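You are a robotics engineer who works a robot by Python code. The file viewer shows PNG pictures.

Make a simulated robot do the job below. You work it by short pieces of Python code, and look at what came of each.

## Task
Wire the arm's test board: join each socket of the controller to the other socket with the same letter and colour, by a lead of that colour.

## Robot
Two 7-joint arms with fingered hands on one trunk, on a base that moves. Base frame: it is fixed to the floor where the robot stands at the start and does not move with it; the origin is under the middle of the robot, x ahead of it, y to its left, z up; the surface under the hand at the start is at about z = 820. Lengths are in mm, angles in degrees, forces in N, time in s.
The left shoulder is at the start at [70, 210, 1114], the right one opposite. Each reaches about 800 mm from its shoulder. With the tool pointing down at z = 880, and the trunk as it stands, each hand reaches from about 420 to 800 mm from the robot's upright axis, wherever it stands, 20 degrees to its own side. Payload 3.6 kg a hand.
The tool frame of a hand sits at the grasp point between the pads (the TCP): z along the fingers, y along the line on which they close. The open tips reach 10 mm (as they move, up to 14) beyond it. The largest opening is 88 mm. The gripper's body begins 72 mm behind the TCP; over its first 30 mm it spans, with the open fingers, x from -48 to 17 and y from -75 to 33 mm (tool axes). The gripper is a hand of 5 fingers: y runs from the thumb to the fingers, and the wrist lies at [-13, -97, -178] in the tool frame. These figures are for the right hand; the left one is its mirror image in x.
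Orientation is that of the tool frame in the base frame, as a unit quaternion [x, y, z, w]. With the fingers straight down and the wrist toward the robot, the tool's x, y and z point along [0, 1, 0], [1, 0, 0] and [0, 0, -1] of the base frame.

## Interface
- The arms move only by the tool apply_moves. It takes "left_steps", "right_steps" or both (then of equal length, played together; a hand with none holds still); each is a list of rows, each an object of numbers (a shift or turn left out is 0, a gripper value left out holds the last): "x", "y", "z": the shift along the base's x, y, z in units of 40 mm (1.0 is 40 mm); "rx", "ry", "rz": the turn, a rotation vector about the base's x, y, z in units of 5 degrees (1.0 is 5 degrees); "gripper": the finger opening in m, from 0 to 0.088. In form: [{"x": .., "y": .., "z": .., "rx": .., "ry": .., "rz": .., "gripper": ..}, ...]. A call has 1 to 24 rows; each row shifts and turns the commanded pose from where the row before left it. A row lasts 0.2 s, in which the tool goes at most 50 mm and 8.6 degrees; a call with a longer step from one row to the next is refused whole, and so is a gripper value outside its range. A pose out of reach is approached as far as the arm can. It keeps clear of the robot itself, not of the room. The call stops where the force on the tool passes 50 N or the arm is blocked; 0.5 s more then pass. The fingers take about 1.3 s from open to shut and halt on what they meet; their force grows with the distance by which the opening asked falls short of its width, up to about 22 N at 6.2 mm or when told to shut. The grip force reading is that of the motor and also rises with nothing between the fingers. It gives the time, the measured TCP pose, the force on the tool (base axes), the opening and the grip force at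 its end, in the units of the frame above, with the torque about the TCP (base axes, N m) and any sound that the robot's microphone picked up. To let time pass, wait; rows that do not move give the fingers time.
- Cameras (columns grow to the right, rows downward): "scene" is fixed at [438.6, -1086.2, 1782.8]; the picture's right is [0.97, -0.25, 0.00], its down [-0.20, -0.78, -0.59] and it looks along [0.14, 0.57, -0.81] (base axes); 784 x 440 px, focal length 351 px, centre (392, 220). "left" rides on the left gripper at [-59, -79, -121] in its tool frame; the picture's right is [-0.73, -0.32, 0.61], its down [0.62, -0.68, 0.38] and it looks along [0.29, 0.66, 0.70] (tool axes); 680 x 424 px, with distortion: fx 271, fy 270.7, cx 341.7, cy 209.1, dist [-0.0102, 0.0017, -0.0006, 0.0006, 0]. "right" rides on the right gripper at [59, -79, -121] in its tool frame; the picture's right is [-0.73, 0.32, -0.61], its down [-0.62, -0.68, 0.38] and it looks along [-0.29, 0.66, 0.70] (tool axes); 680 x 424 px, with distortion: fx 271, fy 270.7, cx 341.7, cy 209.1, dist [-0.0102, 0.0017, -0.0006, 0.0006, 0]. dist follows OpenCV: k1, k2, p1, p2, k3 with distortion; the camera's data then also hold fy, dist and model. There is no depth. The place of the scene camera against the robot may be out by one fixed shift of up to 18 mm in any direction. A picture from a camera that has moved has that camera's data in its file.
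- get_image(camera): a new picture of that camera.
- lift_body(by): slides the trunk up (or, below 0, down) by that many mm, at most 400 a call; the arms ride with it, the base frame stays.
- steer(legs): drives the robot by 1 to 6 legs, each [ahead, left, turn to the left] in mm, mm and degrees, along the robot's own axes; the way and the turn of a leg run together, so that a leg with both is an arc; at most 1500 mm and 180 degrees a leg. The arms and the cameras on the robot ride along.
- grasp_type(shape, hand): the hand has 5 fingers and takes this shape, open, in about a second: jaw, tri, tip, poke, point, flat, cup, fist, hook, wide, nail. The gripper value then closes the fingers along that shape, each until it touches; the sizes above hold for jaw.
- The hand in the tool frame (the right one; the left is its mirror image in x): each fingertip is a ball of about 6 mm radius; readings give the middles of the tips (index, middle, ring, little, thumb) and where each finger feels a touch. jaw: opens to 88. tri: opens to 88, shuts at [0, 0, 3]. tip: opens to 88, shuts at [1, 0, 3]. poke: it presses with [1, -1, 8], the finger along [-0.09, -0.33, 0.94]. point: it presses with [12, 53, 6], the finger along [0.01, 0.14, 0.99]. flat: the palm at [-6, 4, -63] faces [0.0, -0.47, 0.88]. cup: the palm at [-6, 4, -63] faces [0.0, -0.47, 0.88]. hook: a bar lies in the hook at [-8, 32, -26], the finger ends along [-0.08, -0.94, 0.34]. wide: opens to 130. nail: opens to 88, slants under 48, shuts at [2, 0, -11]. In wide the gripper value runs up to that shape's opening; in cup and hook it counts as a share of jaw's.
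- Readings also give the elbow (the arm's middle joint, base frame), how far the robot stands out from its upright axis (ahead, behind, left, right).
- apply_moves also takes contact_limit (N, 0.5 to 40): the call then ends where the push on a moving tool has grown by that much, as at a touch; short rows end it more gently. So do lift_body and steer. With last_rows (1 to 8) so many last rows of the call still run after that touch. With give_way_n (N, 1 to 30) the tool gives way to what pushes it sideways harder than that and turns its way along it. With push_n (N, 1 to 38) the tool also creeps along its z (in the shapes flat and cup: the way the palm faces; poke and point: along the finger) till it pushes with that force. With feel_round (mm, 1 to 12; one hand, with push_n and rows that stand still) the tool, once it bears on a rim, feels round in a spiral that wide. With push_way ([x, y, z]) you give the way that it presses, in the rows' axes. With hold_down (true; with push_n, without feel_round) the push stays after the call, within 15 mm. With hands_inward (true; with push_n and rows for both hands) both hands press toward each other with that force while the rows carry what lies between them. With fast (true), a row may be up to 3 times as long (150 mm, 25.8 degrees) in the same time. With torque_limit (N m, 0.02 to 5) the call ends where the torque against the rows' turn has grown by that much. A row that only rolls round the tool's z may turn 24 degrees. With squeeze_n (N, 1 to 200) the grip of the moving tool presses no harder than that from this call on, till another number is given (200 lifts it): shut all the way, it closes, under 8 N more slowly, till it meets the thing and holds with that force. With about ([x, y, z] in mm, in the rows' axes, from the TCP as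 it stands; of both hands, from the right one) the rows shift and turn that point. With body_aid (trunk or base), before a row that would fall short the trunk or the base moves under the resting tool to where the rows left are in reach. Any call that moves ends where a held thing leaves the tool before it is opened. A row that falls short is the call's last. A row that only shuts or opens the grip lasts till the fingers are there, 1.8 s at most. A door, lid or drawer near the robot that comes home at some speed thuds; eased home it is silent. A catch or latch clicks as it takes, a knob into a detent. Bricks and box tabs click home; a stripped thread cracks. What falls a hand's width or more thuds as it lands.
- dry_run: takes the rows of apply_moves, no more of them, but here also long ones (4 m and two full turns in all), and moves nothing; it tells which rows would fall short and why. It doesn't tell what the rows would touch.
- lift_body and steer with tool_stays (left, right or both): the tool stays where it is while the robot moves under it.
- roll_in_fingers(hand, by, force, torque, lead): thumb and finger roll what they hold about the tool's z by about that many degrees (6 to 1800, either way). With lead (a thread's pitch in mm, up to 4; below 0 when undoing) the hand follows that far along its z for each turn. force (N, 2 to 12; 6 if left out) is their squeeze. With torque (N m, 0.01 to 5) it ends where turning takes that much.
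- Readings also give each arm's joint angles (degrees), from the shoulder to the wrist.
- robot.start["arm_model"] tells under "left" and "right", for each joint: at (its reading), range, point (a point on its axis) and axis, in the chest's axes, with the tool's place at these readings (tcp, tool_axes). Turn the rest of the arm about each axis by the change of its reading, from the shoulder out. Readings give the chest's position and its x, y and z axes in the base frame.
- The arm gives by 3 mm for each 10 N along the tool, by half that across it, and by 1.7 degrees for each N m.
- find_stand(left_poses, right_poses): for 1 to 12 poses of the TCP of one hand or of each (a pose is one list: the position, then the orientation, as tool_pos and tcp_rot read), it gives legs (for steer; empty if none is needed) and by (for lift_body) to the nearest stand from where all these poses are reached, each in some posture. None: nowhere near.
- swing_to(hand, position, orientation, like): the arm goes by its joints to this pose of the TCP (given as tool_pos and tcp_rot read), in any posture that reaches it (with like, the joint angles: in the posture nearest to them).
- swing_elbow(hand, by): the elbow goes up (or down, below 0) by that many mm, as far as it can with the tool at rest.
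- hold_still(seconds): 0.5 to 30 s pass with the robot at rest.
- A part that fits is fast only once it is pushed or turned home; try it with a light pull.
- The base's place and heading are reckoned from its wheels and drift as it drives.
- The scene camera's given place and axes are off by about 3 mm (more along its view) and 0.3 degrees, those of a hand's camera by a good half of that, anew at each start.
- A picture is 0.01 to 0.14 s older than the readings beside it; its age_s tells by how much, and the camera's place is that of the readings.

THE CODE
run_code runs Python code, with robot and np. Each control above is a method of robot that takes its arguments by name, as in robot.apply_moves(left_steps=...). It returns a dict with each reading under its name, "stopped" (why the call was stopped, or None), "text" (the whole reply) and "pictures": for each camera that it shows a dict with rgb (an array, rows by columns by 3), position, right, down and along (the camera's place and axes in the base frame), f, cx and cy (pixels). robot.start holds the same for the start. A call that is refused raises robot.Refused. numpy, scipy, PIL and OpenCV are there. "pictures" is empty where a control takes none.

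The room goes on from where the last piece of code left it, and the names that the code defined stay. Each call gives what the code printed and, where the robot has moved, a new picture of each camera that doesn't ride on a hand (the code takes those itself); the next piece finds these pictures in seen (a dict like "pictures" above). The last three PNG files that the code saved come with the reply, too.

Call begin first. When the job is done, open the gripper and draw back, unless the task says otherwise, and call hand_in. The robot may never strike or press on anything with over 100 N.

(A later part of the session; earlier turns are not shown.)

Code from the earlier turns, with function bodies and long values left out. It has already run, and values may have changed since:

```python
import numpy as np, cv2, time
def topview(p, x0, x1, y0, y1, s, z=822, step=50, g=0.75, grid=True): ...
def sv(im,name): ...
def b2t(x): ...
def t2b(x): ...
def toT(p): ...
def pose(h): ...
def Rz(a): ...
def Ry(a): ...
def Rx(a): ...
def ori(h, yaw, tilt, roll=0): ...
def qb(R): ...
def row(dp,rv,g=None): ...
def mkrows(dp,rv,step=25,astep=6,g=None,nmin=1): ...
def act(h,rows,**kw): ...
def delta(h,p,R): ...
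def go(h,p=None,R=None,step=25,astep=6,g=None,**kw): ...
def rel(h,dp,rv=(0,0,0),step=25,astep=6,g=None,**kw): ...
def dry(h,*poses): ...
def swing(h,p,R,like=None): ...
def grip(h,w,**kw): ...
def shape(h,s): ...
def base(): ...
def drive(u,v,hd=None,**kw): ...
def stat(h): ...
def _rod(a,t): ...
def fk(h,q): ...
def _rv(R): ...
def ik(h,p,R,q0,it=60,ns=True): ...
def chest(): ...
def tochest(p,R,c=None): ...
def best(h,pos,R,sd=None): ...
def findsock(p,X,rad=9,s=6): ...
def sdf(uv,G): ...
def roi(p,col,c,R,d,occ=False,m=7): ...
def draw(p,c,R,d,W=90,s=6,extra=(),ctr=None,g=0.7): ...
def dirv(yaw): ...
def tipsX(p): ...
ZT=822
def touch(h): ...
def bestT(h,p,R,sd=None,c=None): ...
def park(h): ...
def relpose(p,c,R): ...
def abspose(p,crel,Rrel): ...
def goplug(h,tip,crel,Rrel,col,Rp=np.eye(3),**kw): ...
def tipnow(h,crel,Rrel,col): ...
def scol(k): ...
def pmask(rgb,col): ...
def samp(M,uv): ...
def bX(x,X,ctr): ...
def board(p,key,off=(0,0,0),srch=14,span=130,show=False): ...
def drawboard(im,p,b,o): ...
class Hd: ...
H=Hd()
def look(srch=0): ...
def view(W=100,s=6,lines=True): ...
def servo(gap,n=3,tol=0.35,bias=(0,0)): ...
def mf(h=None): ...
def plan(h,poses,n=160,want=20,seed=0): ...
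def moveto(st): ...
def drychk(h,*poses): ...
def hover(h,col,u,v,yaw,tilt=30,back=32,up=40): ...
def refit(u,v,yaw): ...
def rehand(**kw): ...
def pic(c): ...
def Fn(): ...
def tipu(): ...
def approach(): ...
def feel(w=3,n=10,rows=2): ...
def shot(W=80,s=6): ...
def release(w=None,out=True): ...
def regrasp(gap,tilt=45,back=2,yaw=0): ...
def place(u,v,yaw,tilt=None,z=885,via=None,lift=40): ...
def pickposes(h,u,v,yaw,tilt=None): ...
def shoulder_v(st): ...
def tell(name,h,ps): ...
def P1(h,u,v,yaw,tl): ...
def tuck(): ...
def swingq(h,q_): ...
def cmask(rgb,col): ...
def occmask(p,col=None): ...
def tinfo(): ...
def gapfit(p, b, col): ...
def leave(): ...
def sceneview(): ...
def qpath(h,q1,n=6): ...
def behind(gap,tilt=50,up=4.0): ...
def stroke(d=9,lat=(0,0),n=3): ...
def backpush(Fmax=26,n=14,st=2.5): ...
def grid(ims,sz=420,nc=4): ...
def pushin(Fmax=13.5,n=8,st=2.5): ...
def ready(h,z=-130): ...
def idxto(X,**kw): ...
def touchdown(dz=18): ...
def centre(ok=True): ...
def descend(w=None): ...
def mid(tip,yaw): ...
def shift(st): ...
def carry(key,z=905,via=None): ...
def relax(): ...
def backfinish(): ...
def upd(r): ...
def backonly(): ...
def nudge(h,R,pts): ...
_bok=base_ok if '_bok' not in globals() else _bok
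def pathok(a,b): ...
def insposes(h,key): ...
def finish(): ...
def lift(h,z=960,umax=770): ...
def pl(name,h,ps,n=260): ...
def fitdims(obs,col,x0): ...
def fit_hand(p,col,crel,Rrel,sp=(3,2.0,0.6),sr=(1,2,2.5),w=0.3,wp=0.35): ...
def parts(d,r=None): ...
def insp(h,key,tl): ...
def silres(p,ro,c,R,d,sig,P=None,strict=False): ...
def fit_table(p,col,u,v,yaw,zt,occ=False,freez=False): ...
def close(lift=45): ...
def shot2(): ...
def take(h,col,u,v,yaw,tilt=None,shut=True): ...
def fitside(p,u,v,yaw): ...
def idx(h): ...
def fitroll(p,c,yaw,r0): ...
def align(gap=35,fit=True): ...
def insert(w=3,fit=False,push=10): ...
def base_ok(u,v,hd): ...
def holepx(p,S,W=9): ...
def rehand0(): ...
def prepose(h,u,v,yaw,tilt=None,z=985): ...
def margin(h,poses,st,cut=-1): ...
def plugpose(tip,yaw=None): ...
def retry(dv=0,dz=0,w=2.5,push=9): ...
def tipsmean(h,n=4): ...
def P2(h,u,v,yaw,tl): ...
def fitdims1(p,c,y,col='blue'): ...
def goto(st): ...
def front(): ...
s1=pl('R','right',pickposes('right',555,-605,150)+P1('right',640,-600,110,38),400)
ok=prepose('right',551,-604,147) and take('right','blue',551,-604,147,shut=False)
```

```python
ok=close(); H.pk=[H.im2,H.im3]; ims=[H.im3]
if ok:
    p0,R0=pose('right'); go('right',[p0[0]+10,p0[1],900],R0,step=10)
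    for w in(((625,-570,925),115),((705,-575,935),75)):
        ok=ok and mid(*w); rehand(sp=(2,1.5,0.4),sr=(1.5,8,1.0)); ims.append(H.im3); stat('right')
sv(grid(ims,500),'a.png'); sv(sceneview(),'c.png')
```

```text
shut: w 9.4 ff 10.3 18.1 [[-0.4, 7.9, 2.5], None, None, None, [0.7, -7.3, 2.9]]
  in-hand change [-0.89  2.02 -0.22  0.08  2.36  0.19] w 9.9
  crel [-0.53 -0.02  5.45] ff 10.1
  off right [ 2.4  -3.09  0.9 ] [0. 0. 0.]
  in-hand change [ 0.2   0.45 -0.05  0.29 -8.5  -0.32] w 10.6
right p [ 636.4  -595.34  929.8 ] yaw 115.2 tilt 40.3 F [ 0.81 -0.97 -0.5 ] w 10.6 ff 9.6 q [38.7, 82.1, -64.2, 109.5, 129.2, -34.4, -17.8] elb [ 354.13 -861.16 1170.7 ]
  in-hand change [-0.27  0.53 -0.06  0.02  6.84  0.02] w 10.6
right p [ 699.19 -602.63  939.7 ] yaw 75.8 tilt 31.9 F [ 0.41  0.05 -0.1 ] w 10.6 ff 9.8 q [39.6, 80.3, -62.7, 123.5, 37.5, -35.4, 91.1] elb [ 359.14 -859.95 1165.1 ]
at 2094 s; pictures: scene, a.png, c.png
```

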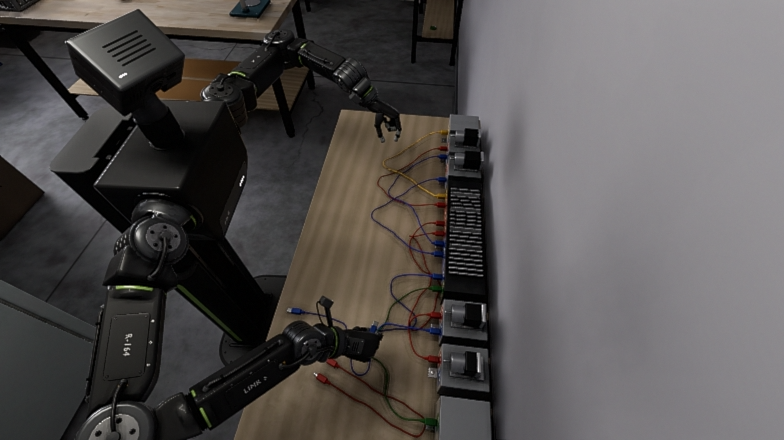

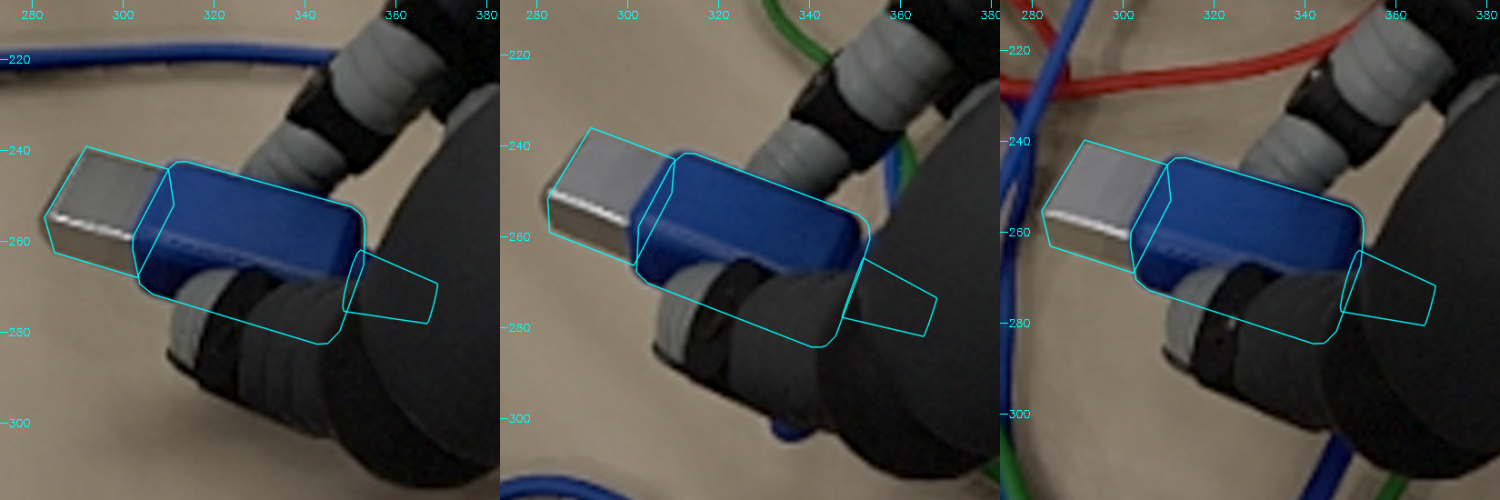

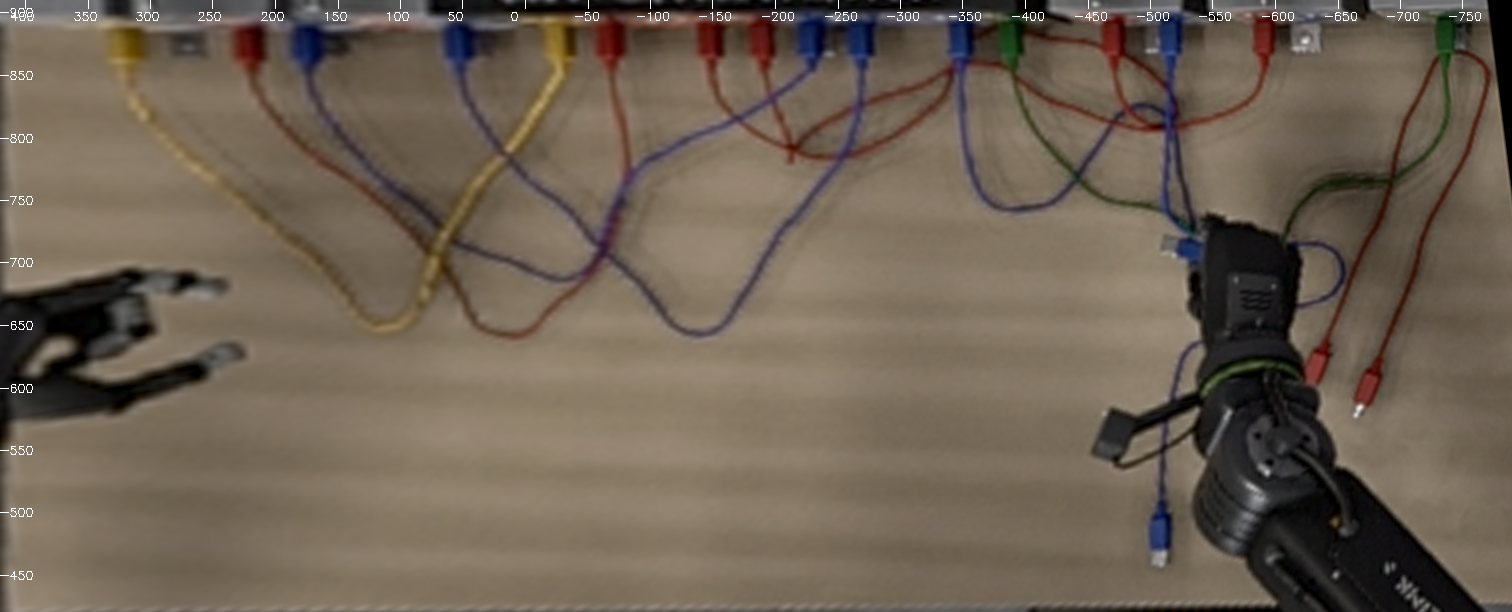

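```python
ok=mid((755,-600,925),48) and goto((212,-150,1))
rehand(sp=(2,1.5,0.4),sr=(1.5,8,1.0)); print(margin('right',insposes('right','dbD'),np.array(base()))[0])
if ok: ok=carry('dbD',z=900,via=[((790,-650,910),20)])
if ok: front()
sv(sceneview(),'c.png')
```

```text
base [ 207.8 -147.     0.9]
right p [ 735.53 -626.3   929.1 ] yaw 48.2 tilt 38.6 F [-0.02  0.32  0.  ] w 10.5 ff 9.9 q [33.9, 88.0, -61.0, 95.9, 46.1, -15.5, 98.4] elb [ 321.14 -664.33 1192.5 ]
  in-hand change [ 0.62 -0.26 -0.01  0.16 -3.25 -0.18] w 10.5
21.928426703361723
right p [ 794.21 -682.57  878.2 ] yaw 1.0 tilt 35.7 F [0.11 0.26 0.1 ] w 10.6 ff 9.7 q [37.7, 62.9, -53.1, 79.4, 18.2, -61.1, 135.4] elb [ 400.71 -616.06 1098.8 ]
  look: tip-socket [-43.69   1.75  16.13] ang [-0.2  -0.11  2.47] S [ 866.69 -684.64  857.33] n 81 rms 0.14
  in-hand change [-0.17  0.05 -0.02  0.01  2.37 -0.01] w 10.6
  look: tip-socket [-43.93   1.79  15.14] ang [-0.2   2.25  2.4 ] S [ 866.73 -684.64  857.25] n 79 rms 0.14
at 2108 s; pictures: scene, b.png, c.png
```

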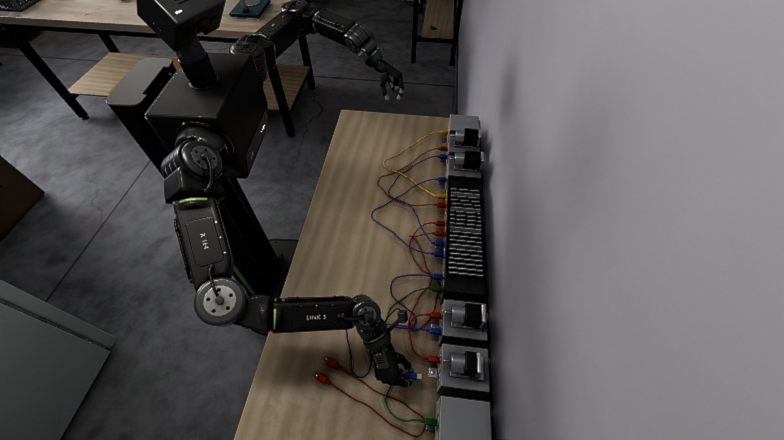

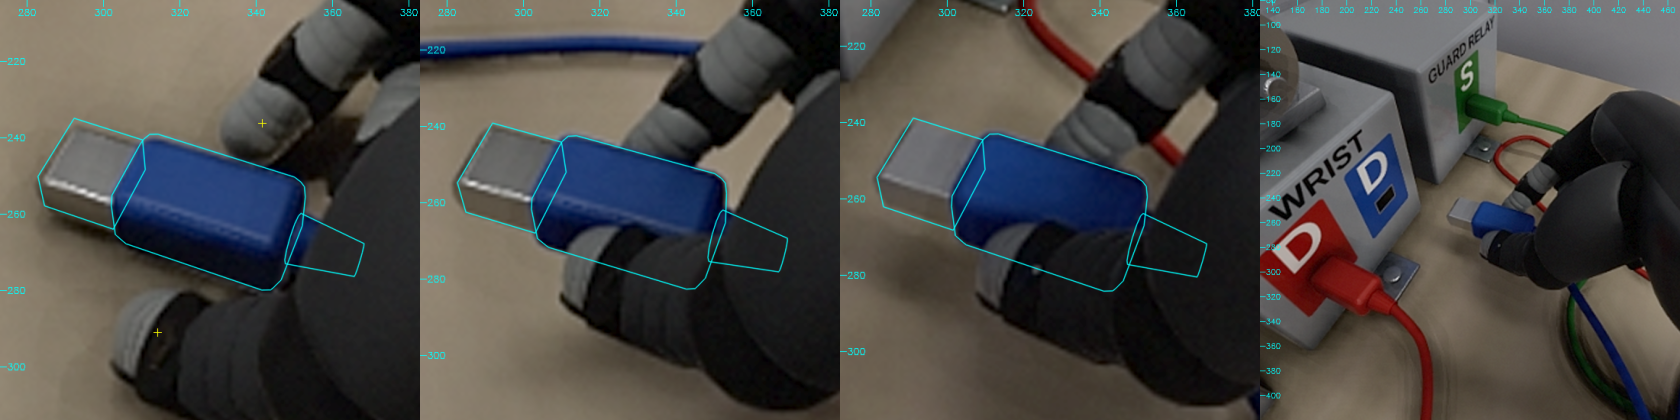

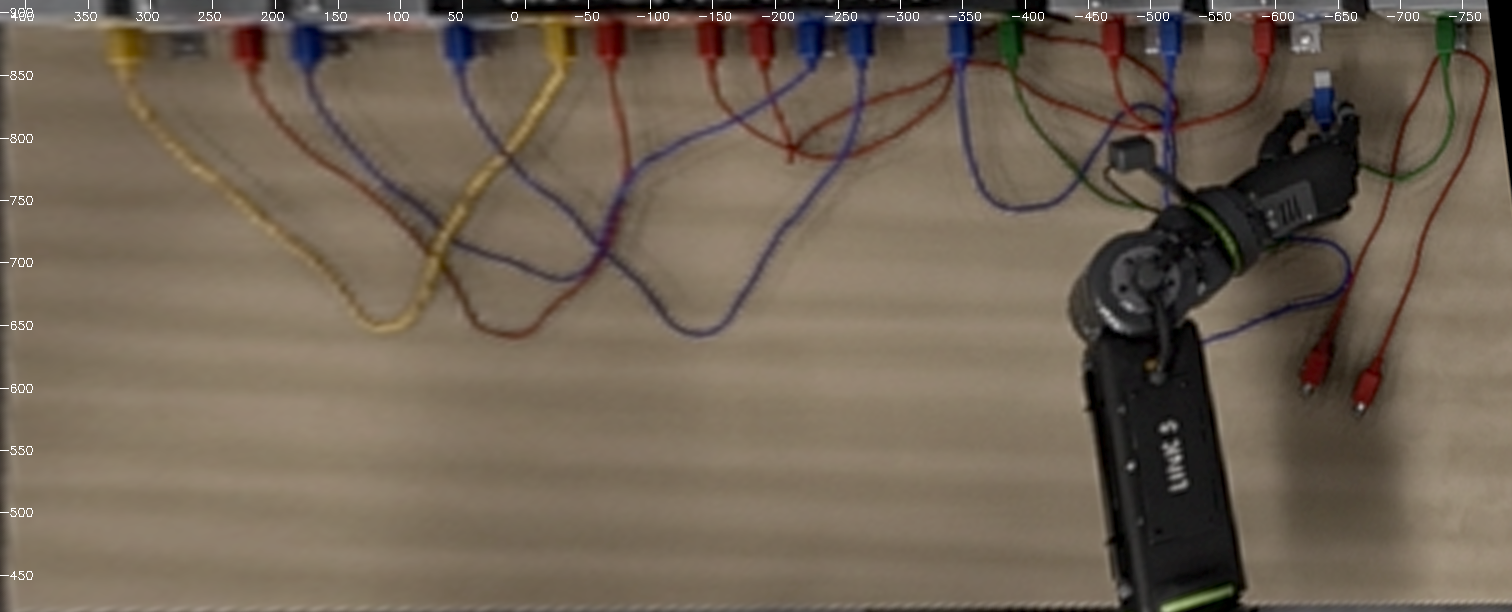

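```python
insert(w=3,push=9,fit=True)
```

```text
in-hand change [ 0.06  0.07  0.   -0.23  0.29  0.54] w 10.6
  look: tip-socket [-29.69   0.12  -0.68] ang [-0.68  0.32  0.2 ] S [ 865.13 -683.29  858.18] n 63 rms 0.17
  approach: S [array([ 865.13, -683.29,  858.18])] to go [14.1  -0.66  0.27]
  touch True tip-S [-0.76 -0.78  0.33] F [-2.81 -0.37 -0.8 ] ff 15.5 None
  feel: 14.0s stopped in row 2 (right hand): it sank and bears again, or is held from two sides; the commanded pose is now the measured one went [array([9.6, 2.9, 0.3])] tip-S [7.82 1.54 0.72] F [-6.67  0.16  0.7 ] ff 22.1 None
    [8.1 1.3 0.9] F [-6.   1.   0.4] skew -0.1  
    [9.5 1.3 1.5] F [-10.1   0.7   1.2] skew -0.1  
    [12.9  2.8  1.7] F [-9.9  0.7  1.2] skew -0.1  snap
    [14.5  3.   1.7] F [-12.2  -0.3   1. ] skew -0.1  
    [14.4  2.2  1.2] F [-16.6   1.7   0.8] skew -0.2  
  eased F [-0.54 -0.13  0.6 ] tip-S [12.65  3.33  0.66]
  off right [-1.51  3.01 -0.42] [-0.01  0.08 -0.04]
  RESULT dbD snap snap gap 1.0
at 2138 s; pictures: scene, a.png
```

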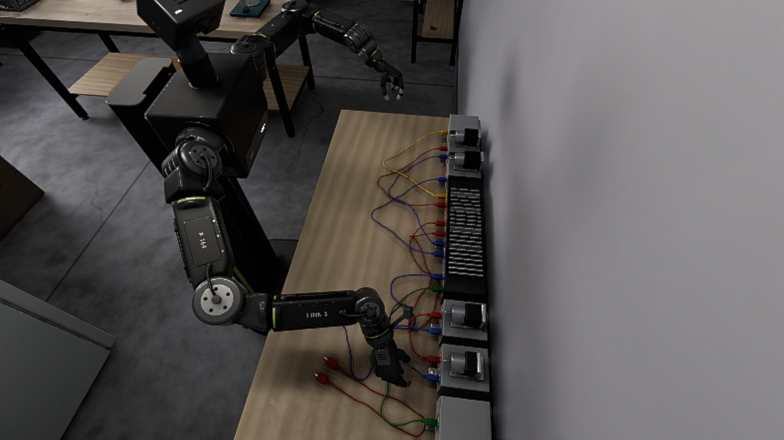

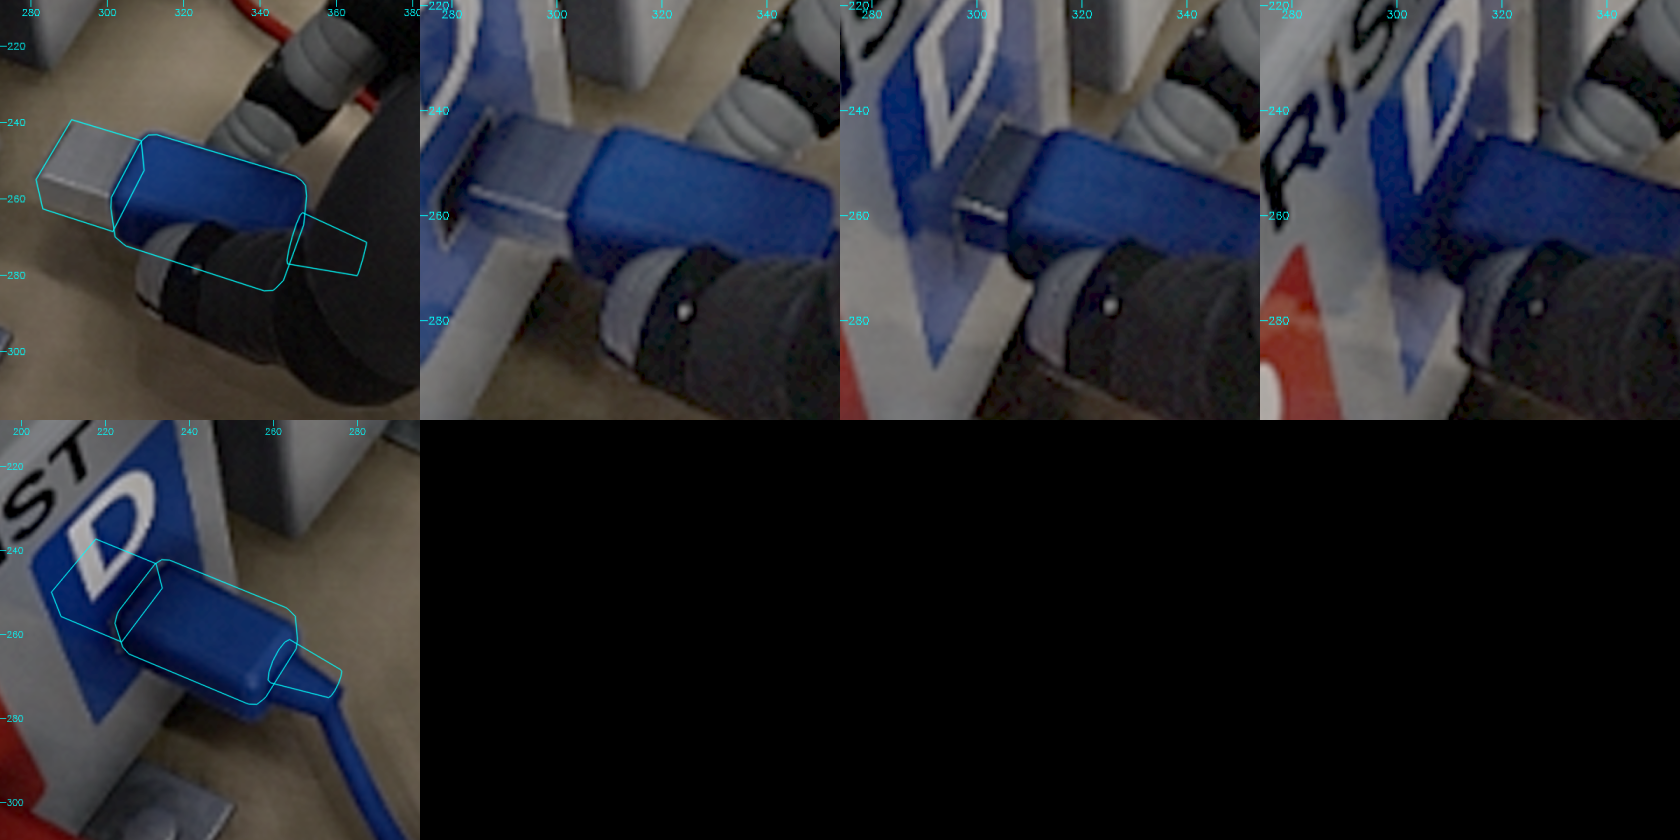

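```python
lift('right',990,700); print(H.off)
go('right',[600,-620,990],ori('right',70,20))
p=pic('right'); sv(topview(p,420,880,-760,-330,2.6,z=826),'b.png')
cf,yf,e=fit_table(p,'blue',468,-526,178,ZT,occmask(p)); print(cf,yf,e)
s1=pl('f','right',pickposes('right',cf[0],cf[1],yf)+P1('right',530,-430,130,38),500)
s2=pl('cbC','right',insposes('right','cbC')+P1('right',720,-380,40,38),400)
sv(sceneview(),'c.png')
```

```text
off right [-0.64 -4.18 -0.4 ] [0. 0. 0.]
[-32.87 -31.19  -3.82]
[ 468.  -526.   828.4] 178.0 0.0
f right [ 244. -309.    0.] m 15 True
cbC right [165. 108.   5.] m 15 True
at 2143 s; pictures: scene, b.png, c.png
```

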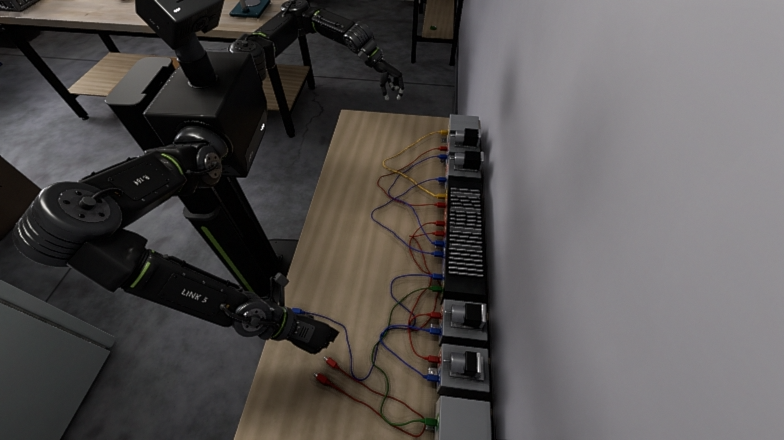

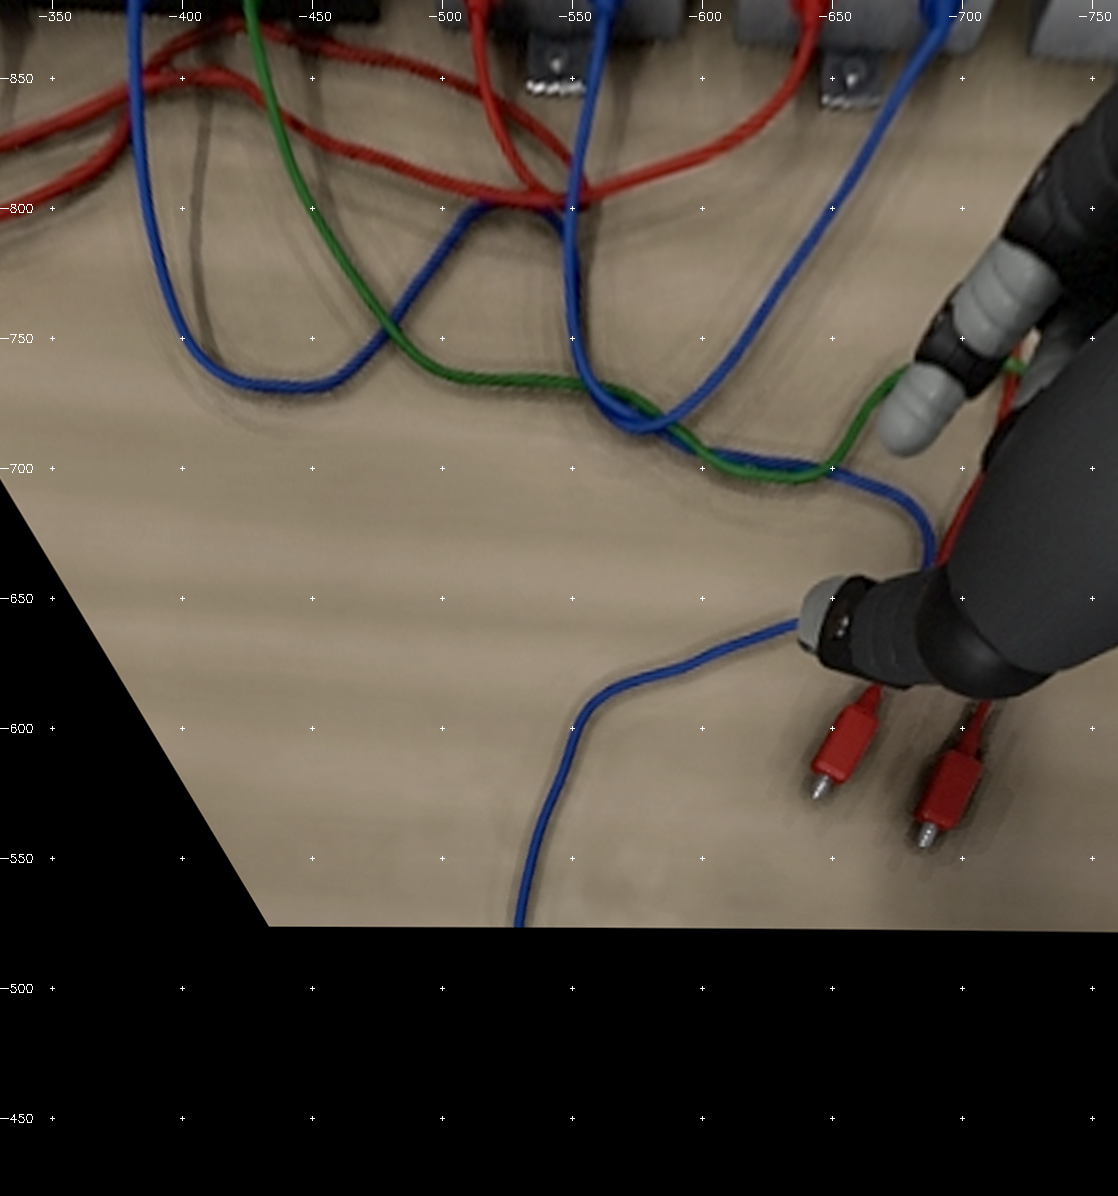

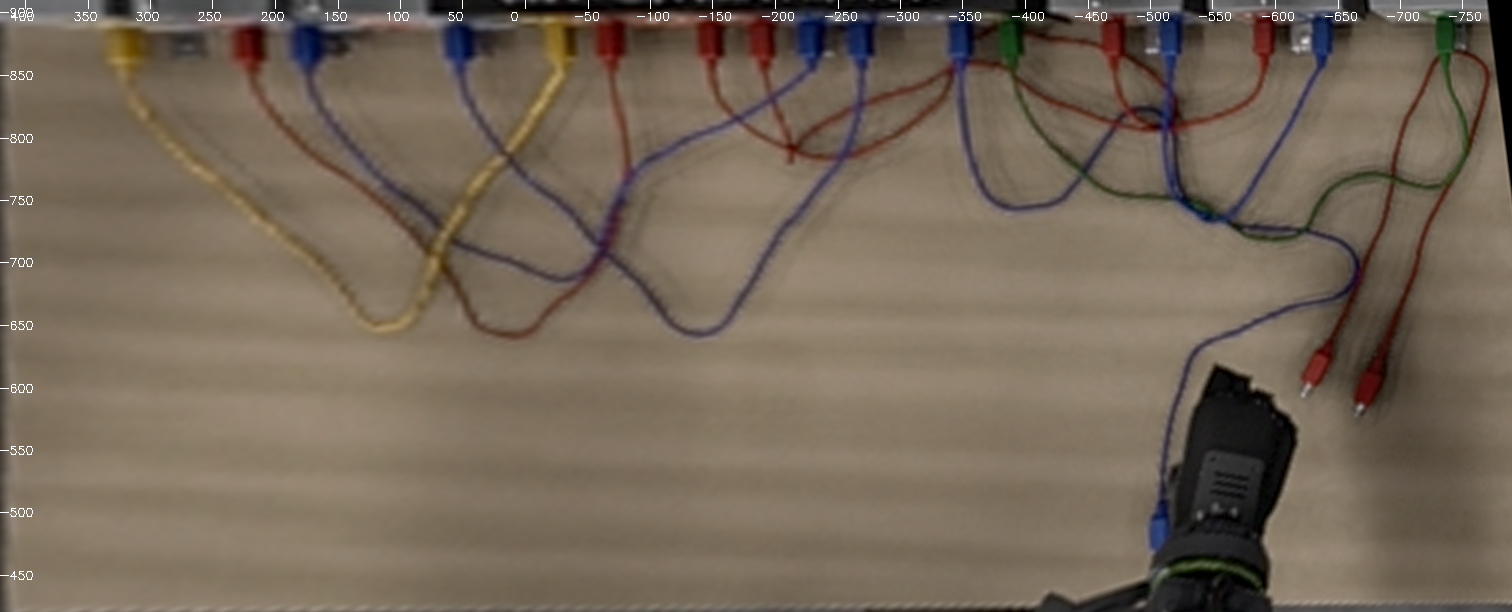

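```python
def base_ok(u,v,hd): return u<=228 and _bok(u-H.off[0],v-H.off[1],hd)
s1=pl('f','right',pickposes('right',463,-526,176)+P1('right',530,-430,130,38),500)
moveto(s1)
ok=prepose('right',463,-526,176) and take('right','blue',463,-526,176,shut=False); print(ok); stat('right')
```

```text
f right [ 191. -332.    1.] m 15 True
  base [ 190.9 -337.6    1. ]
  prepose m 9 low 899 umax 607 vmin -849 [ 80.  71. -96. 116. 133. -72. -40.]
False
right p [ 582.52 -805.38  990.8 ] yaw 69.7 tilt 19.9 F [0.37 0.15 1.  ] w 24.7 ff 0.2 q [5.8, 124.1, -52.0, 116.6, 52.2, 4.1, 86.7] elb [ 271.71 -811.72 1371.  ]
at 2145 s; pictures: scene
```

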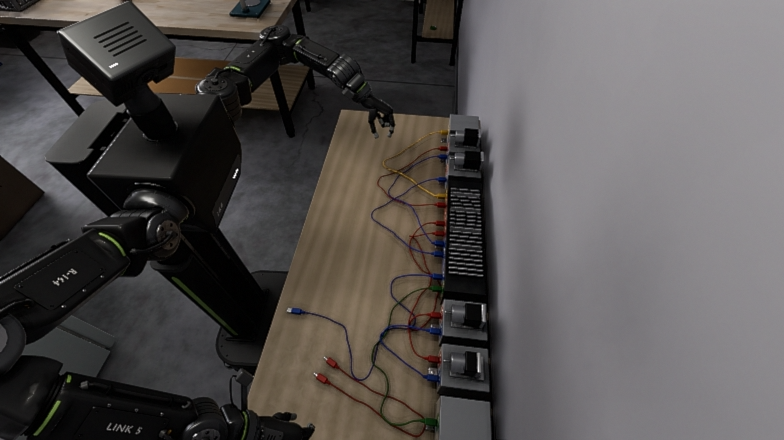

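```python
ok=ready('right')
ok=ok and prepose('right',463,-526,176) and take('right','blue',463,-526,176,shut=False); print(ok); stat('right')
```

```text
right p [ 687.98 -586.08 1087.6 ] yaw 81.1 tilt 24.8 F [0.13 0.48 0.1 ] w 24.7 ff 0.1 q [66.2, 79.5, -59.8, 124.5, 70.5, -58.6, 66.5] elb [ 351.53 -837.26 1205.2 ]
  prepose m 9 low 996 umax 686 vmin -836 [ 80.  71. -96. 116. 133. -72. -40.]
right p [ 492.28 -528.52  986.4 ] yaw 176.2 tilt 38.2 F [-0.04  0.09  0.1 ] w 24.7 ff 0.0 q [74.6, 71.4, -92.1, 116.6, 130.6, -72.7, -40.1] elb [ 393.13 -820.63 1189.  ]
  plug [ 472.53 -524.12  828.4 ] yaw 173.0 e 0.12
right p [ 494.6  -528.68  867.5 ] yaw 176.1 tilt 37.9 F [ 0.13 -0.06  0.5 ] w 26.5 ff 0.0 q [63.7, 64.2, -97.4, 105.0, 126.1, -64.8, -52.2] elb [ 408.82 -802.56 1137.4 ]
  down: touch True tips z 827.6 827.8 plug-pinch [ 3.47  0.72 -0.77] dyaw 3.2 e 0.17
True
right p [ 477.38 -527.48  830.2 ] yaw 173.4 tilt 38.3 F [-0.49 -0.41  1.3 ] w 27.0 ff 0.1 q [57.7, 64.1, -97.9, 103.9, 125.4, -58.9, -55.0] elb [ 402.6  -803.39 1124.  ]
at 2157 s; pictures: scene, a.png
```

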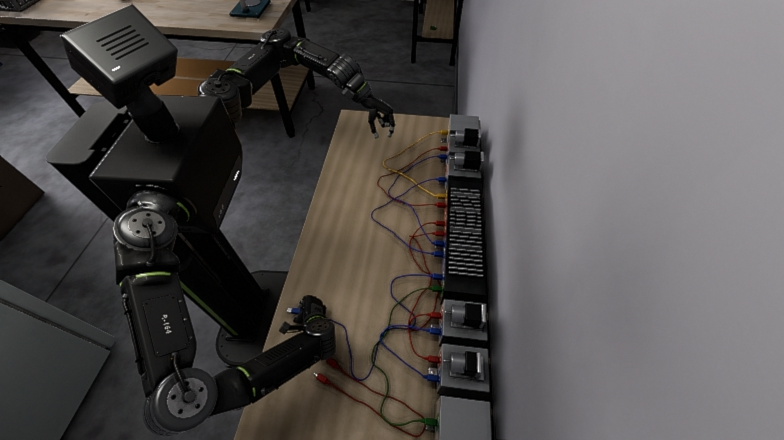

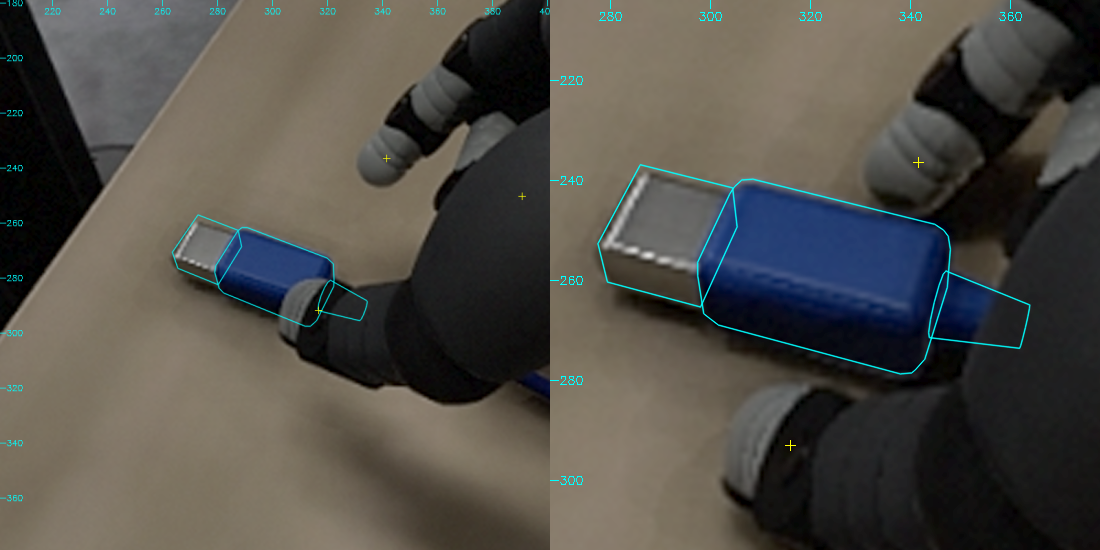

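```python
H.c=H.c2; H.yaw=H.yaw2; p0,R0=pose('right')
go('right',p0+Rz(H.yaw)@[3.2,0.3,0]+[0,0,4],ori('right',H.yaw-1,38),step=3,astep=2)
ok=centre(touchdown(9)); print(ok,H.o)
if ok and H.o[0]<2.6:
    ok=close(); H.pk=[H.im2,H.im3]; sv(grid(H.pk,550),'a.png')
else: sv(H.im2,'a.png')
```

```text
down: touch True tips z 826.9 827.9 plug-pinch [ 0.34 -1.   -0.89] dyaw -0.1 e 0.15
True [ 0.34 -1.   -0.89]
  shut: w 11.1 ff 7.1 17.7 [[-1.3, 9.3, 5.4], None, None, None, [-3.1, -12.9, 8.2]]
  in-hand change [-0.54  2.36 -0.22  0.08  0.93 -0.43] w 12.1
  crel [-0.87 -0.35  5.73] ff 10.0
at 2163 s; pictures: scene, a.png
```

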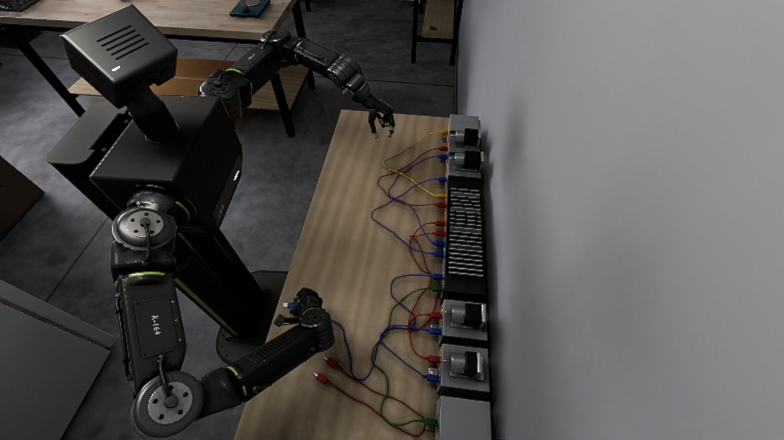

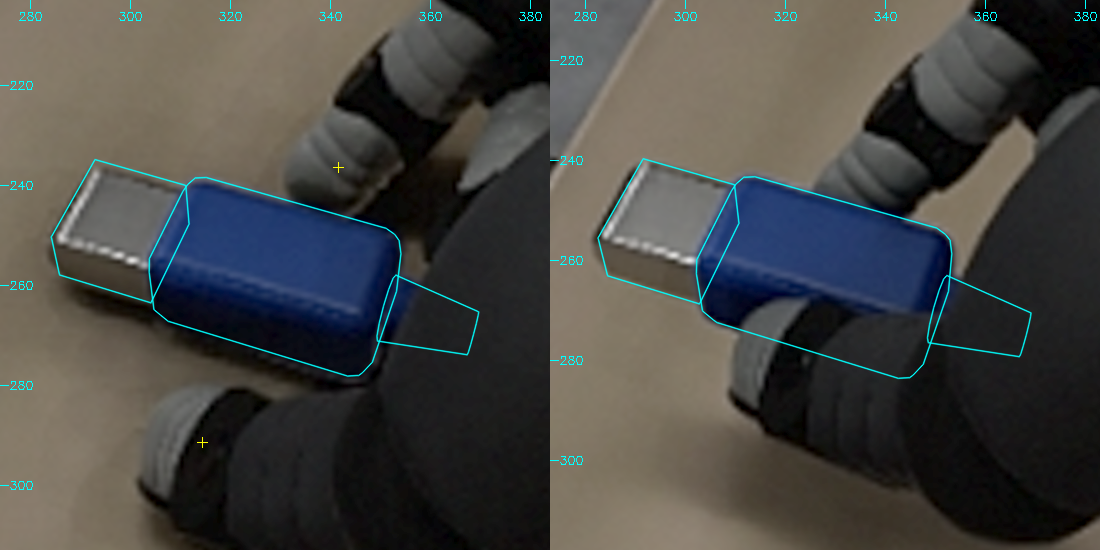

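```python
p0,R0=pose('right'); go('right',[p0[0]+10,p0[1],895],R0,step=10)
ok=mid((500,-430,895),140) and mid((590,-360,895),100); stat('right')
ok=ok and goto((175,-130,3)) and mid((670,-340,895),70); stat('right'); rehand(sp=(2,1.5,0.4),sr=(1.5,8,1.0))
sv(sceneview(),'c.png'); sv(H.im3,'a.png'); print(ok)
```

```text
right p [ 596.26 -387.67  900.5 ] yaw 99.1 tilt 38.6 F [-0.49 -0.41 -0.5 ] w 11.1 ff 9.5 q [43.8, 58.3, -78.3, 128.8, 24.4, -37.4, 91.6] elb [ 402.36 -786.08 1084.1 ]
  base [ 179.  -117.6    3.2]
right p [ 596.94 -388.58  898.6 ] yaw 99.2 tilt 38.9 F [0.15 0.17 0.2 ] w 12.0 ff 9.8 q [52.6, 89.2, -89.1, 114.4, 133.4, -13.7, -16.9] elb [ 302.17 -633.74 1191.2 ]
  base [ 171.6 -135.6    2.9]
right p [ 597.12 -389.05  899.8 ] yaw 99.2 tilt 38.9 F [ 0.09  0.04 -0.4 ] w 12.0 ff 9.8 q [53.3, 87.8, -89.3, 115.3, 124.6, -12.6, -7.7] elb [ 303.67 -641.96 1188.4 ]
right p [ 661.7 -366.1  900.3] yaw 69.4 tilt 38.8 F [ 0.53 -0.54 -0.5 ] w 12.3 ff 10.0 q [39.3, 78.4, -72.3, 121.5, 13.5, -31.0, 119.3] elb [ 334.13 -633.89 1149.1 ]
  in-hand change [-0.28  0.13 -0.05  0.23 -6.2  -0.26] w 12.3
True
at 2184 s; pictures: scene, c.png, a.png
```

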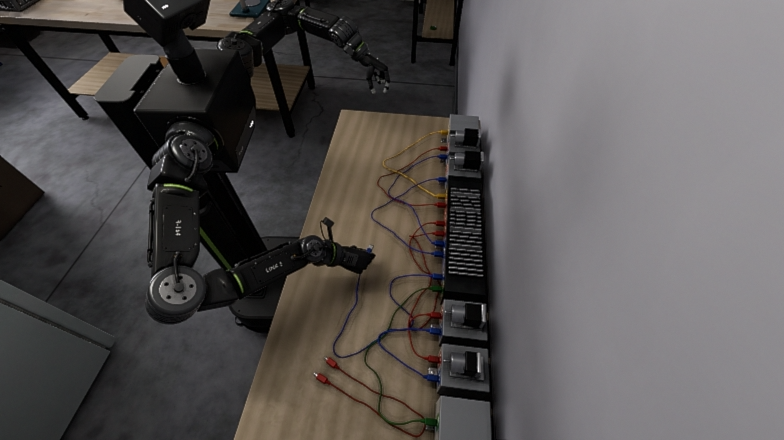

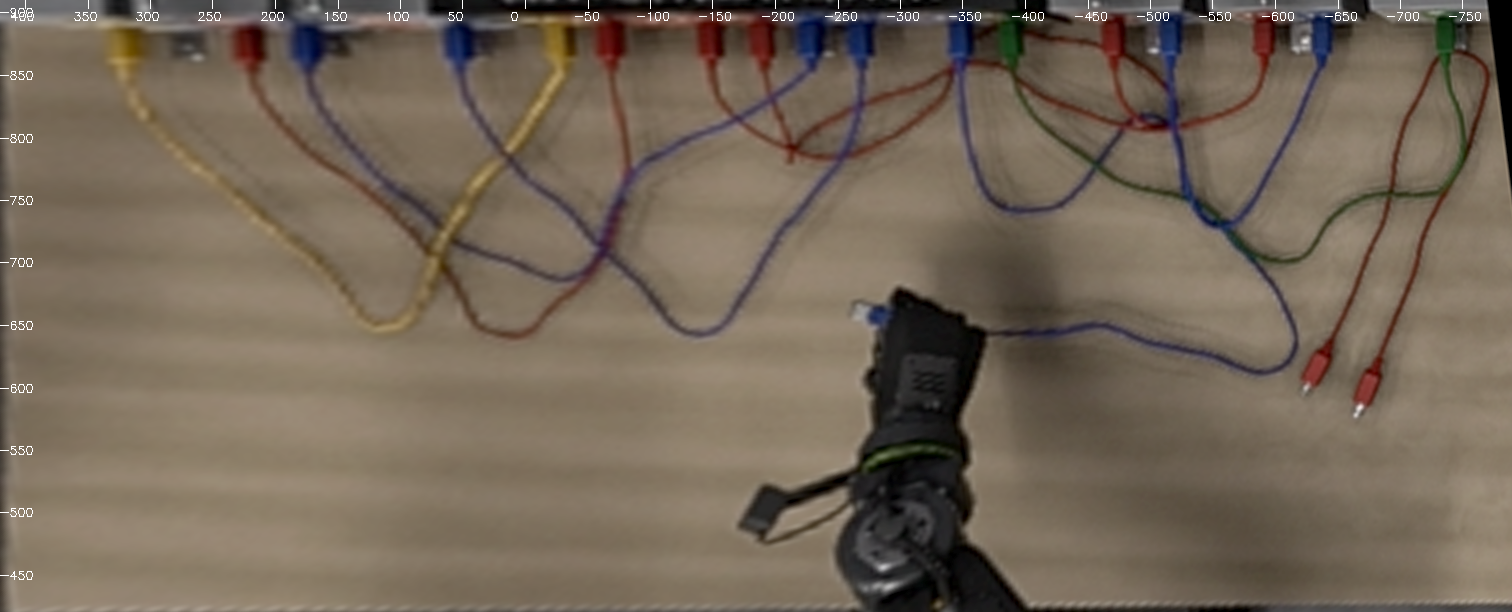

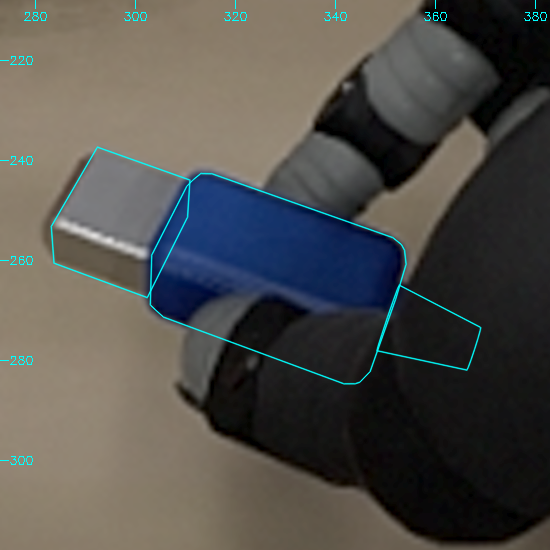

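```python
ok=mid((730,-345,895),45) and goto((165,105,5))
rehand(sp=(2,1.5,0.4),sr=(1.5,8,1.0)); H.off[:2]=(-17,-31)
if ok: ok=carry('cbC',z=892,via=[((790,-360,893),18)])
if ok: front()
sv(sceneview(),'c.png')
```

```text
base [166.  110.1   4.6]
right p [ 707.05 -365.62  898.6 ] yaw 44.6 tilt 32.3 F [-0.33  0.3   0.2 ] w 12.1 ff 9.6 q [35.7, 88.0, -66.2, 95.6, 33.3, -22.6, 112.1] elb [ 311.87 -399.23 1191.4 ]
  in-hand change [ 0.31  0.18 -0.03  0.17 -2.41 -0.1 ] w 12.1
right p [ 805.18 -367.44  877.4 ] yaw -0.1 tilt 29.7 F [-0.33  0.3  -0.7 ] w 12.8 ff 9.4 q [47.3, 56.2, -58.4, 72.4, 22.6, -70.1, 130.8] elb [ 424.29 -328.43 1096.7 ]
  look: tip-socket [-47.99   7.41  14.1 ] ang [0.01 0.15 2.77] S [ 880.67 -375.55  858.19] n 141 rms 0.23
  in-hand change [ 0.12  0.11 -0.01  0.01 -0.88 -0.06] w 12.8
  look: tip-socket [-47.89   7.49  14.48] ang [ 0.02 -0.71  2.72] S [ 880.69 -375.55  858.19] n 140 rms 0.23
at 2201 s; pictures: scene, b.png, c.png
```

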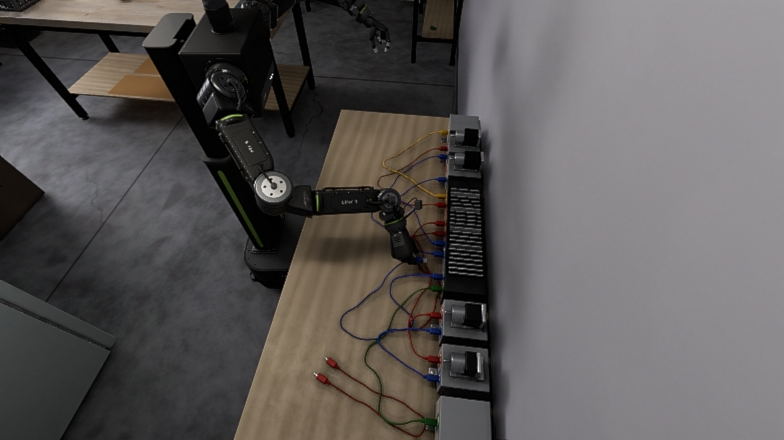

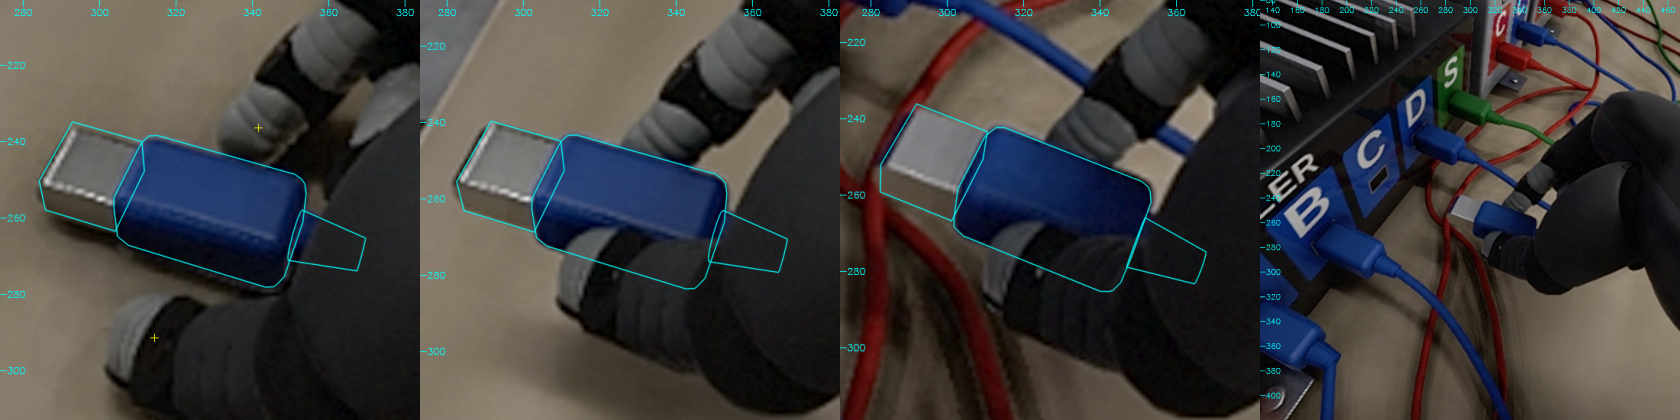

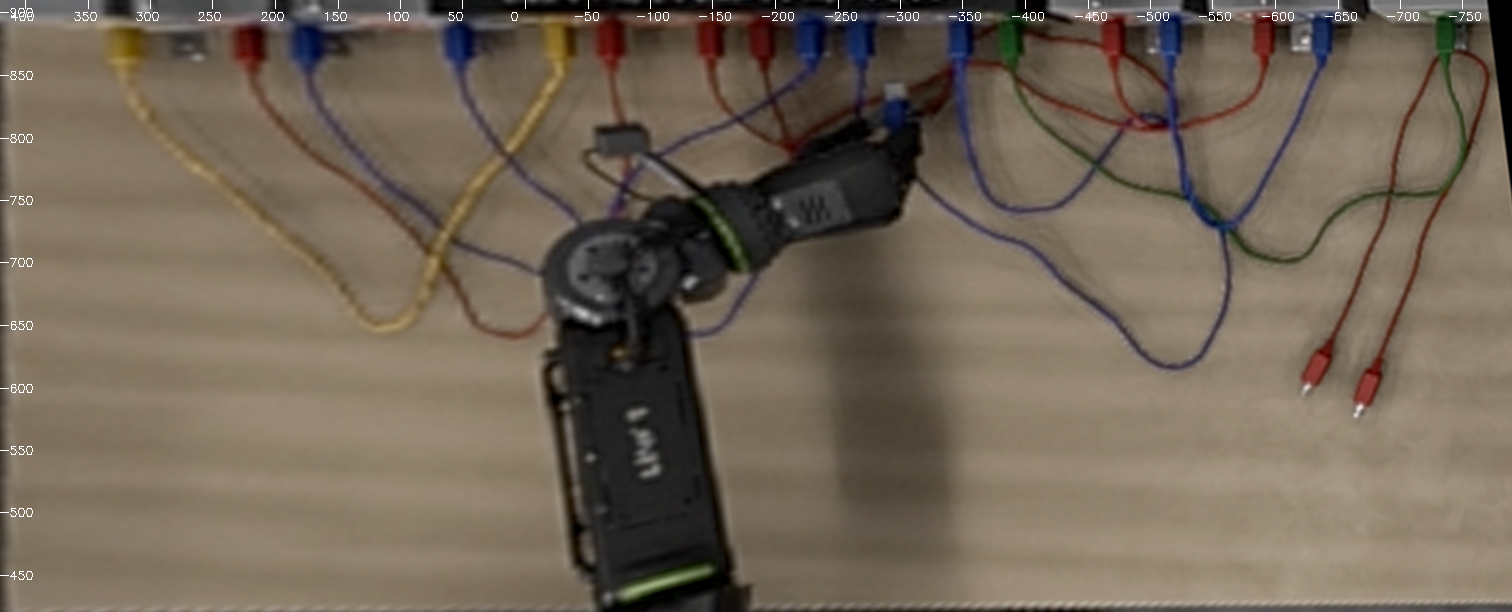

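```python
insert(w=3,push=9,fit=False); stat('right')
```

```text
look: tip-socket [-30.77   0.45   1.49] ang [-0.35 -0.57 -0.07] S [ 879.92 -376.35  858.32] n 103 rms 0.26
  approach: S [array([ 879.92, -376.35,  858.32])] to go [13.33  1.54  0.04]
  touch True tip-S [-1.41 -0.19  0.29] F [-3.12 -0.07 -0.22] ff 14.5 None
  feel: 4.0s stopped in row 2 (right hand): it sank and bears again, or is held from two sides; the commanded pose is now the measured one went [array([8.95, 0.18, 1.  ])] tip-S [7.32 0.48 0.94] F [-7.5   0.14  0.68] ff 22.3 None
    [8.5 1.5 1.9] F [-7.9 -0.1 -1.6] skew 0.7  
    [7.8 0.6 1.8] F [-9.7  1.  -0.7] skew 1.6  
    [10.   1.2  0.6] F [-14.3   1.6  -0. ] skew 1.6  
  eased F [-0.66  1.32 -0.92] tip-S [6.72 3.27 0.39]
  released: gap 4.75
  tips [1.1 7.8 4.3] [-0.8 -7.6  1.5] 0.0 tilt 50
  behind: off by [-0.85 -0.39 -0.36] n 120
    [5.3 0.3 1.4] F [-1.   1.2 -0.1] skew 1.2  
    [ 7.9 -1.1  1.5] F [-2.9  0.5  0.3] skew 1.4  
    [ 8.4 -2.   0.9] F [-9.1 -0.4  0.5] skew 2.2  
    [ 9.  -2.   1.7] F [-14.2  -1.5  -0.1] skew 2.1  
    [12.3 -2.8  1.6] F [-14.   -0.6   1. ] skew 2.1  snap
  gap 0.75
  RESULT cbC snap snap gap 0.75
right p [ 806.94 -373.3   901.9 ] yaw -0.1 tilt 35.3 F [ 0.08  0.35 -0.5 ] w 22.8 ff 0.0 q [45.4, 59.5, -56.0, 77.4, 20.5, -68.4, 134.8] elb [ 411.97 -334.01 1104.1 ]
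at 2246 s; pictures: scene, a.png
```

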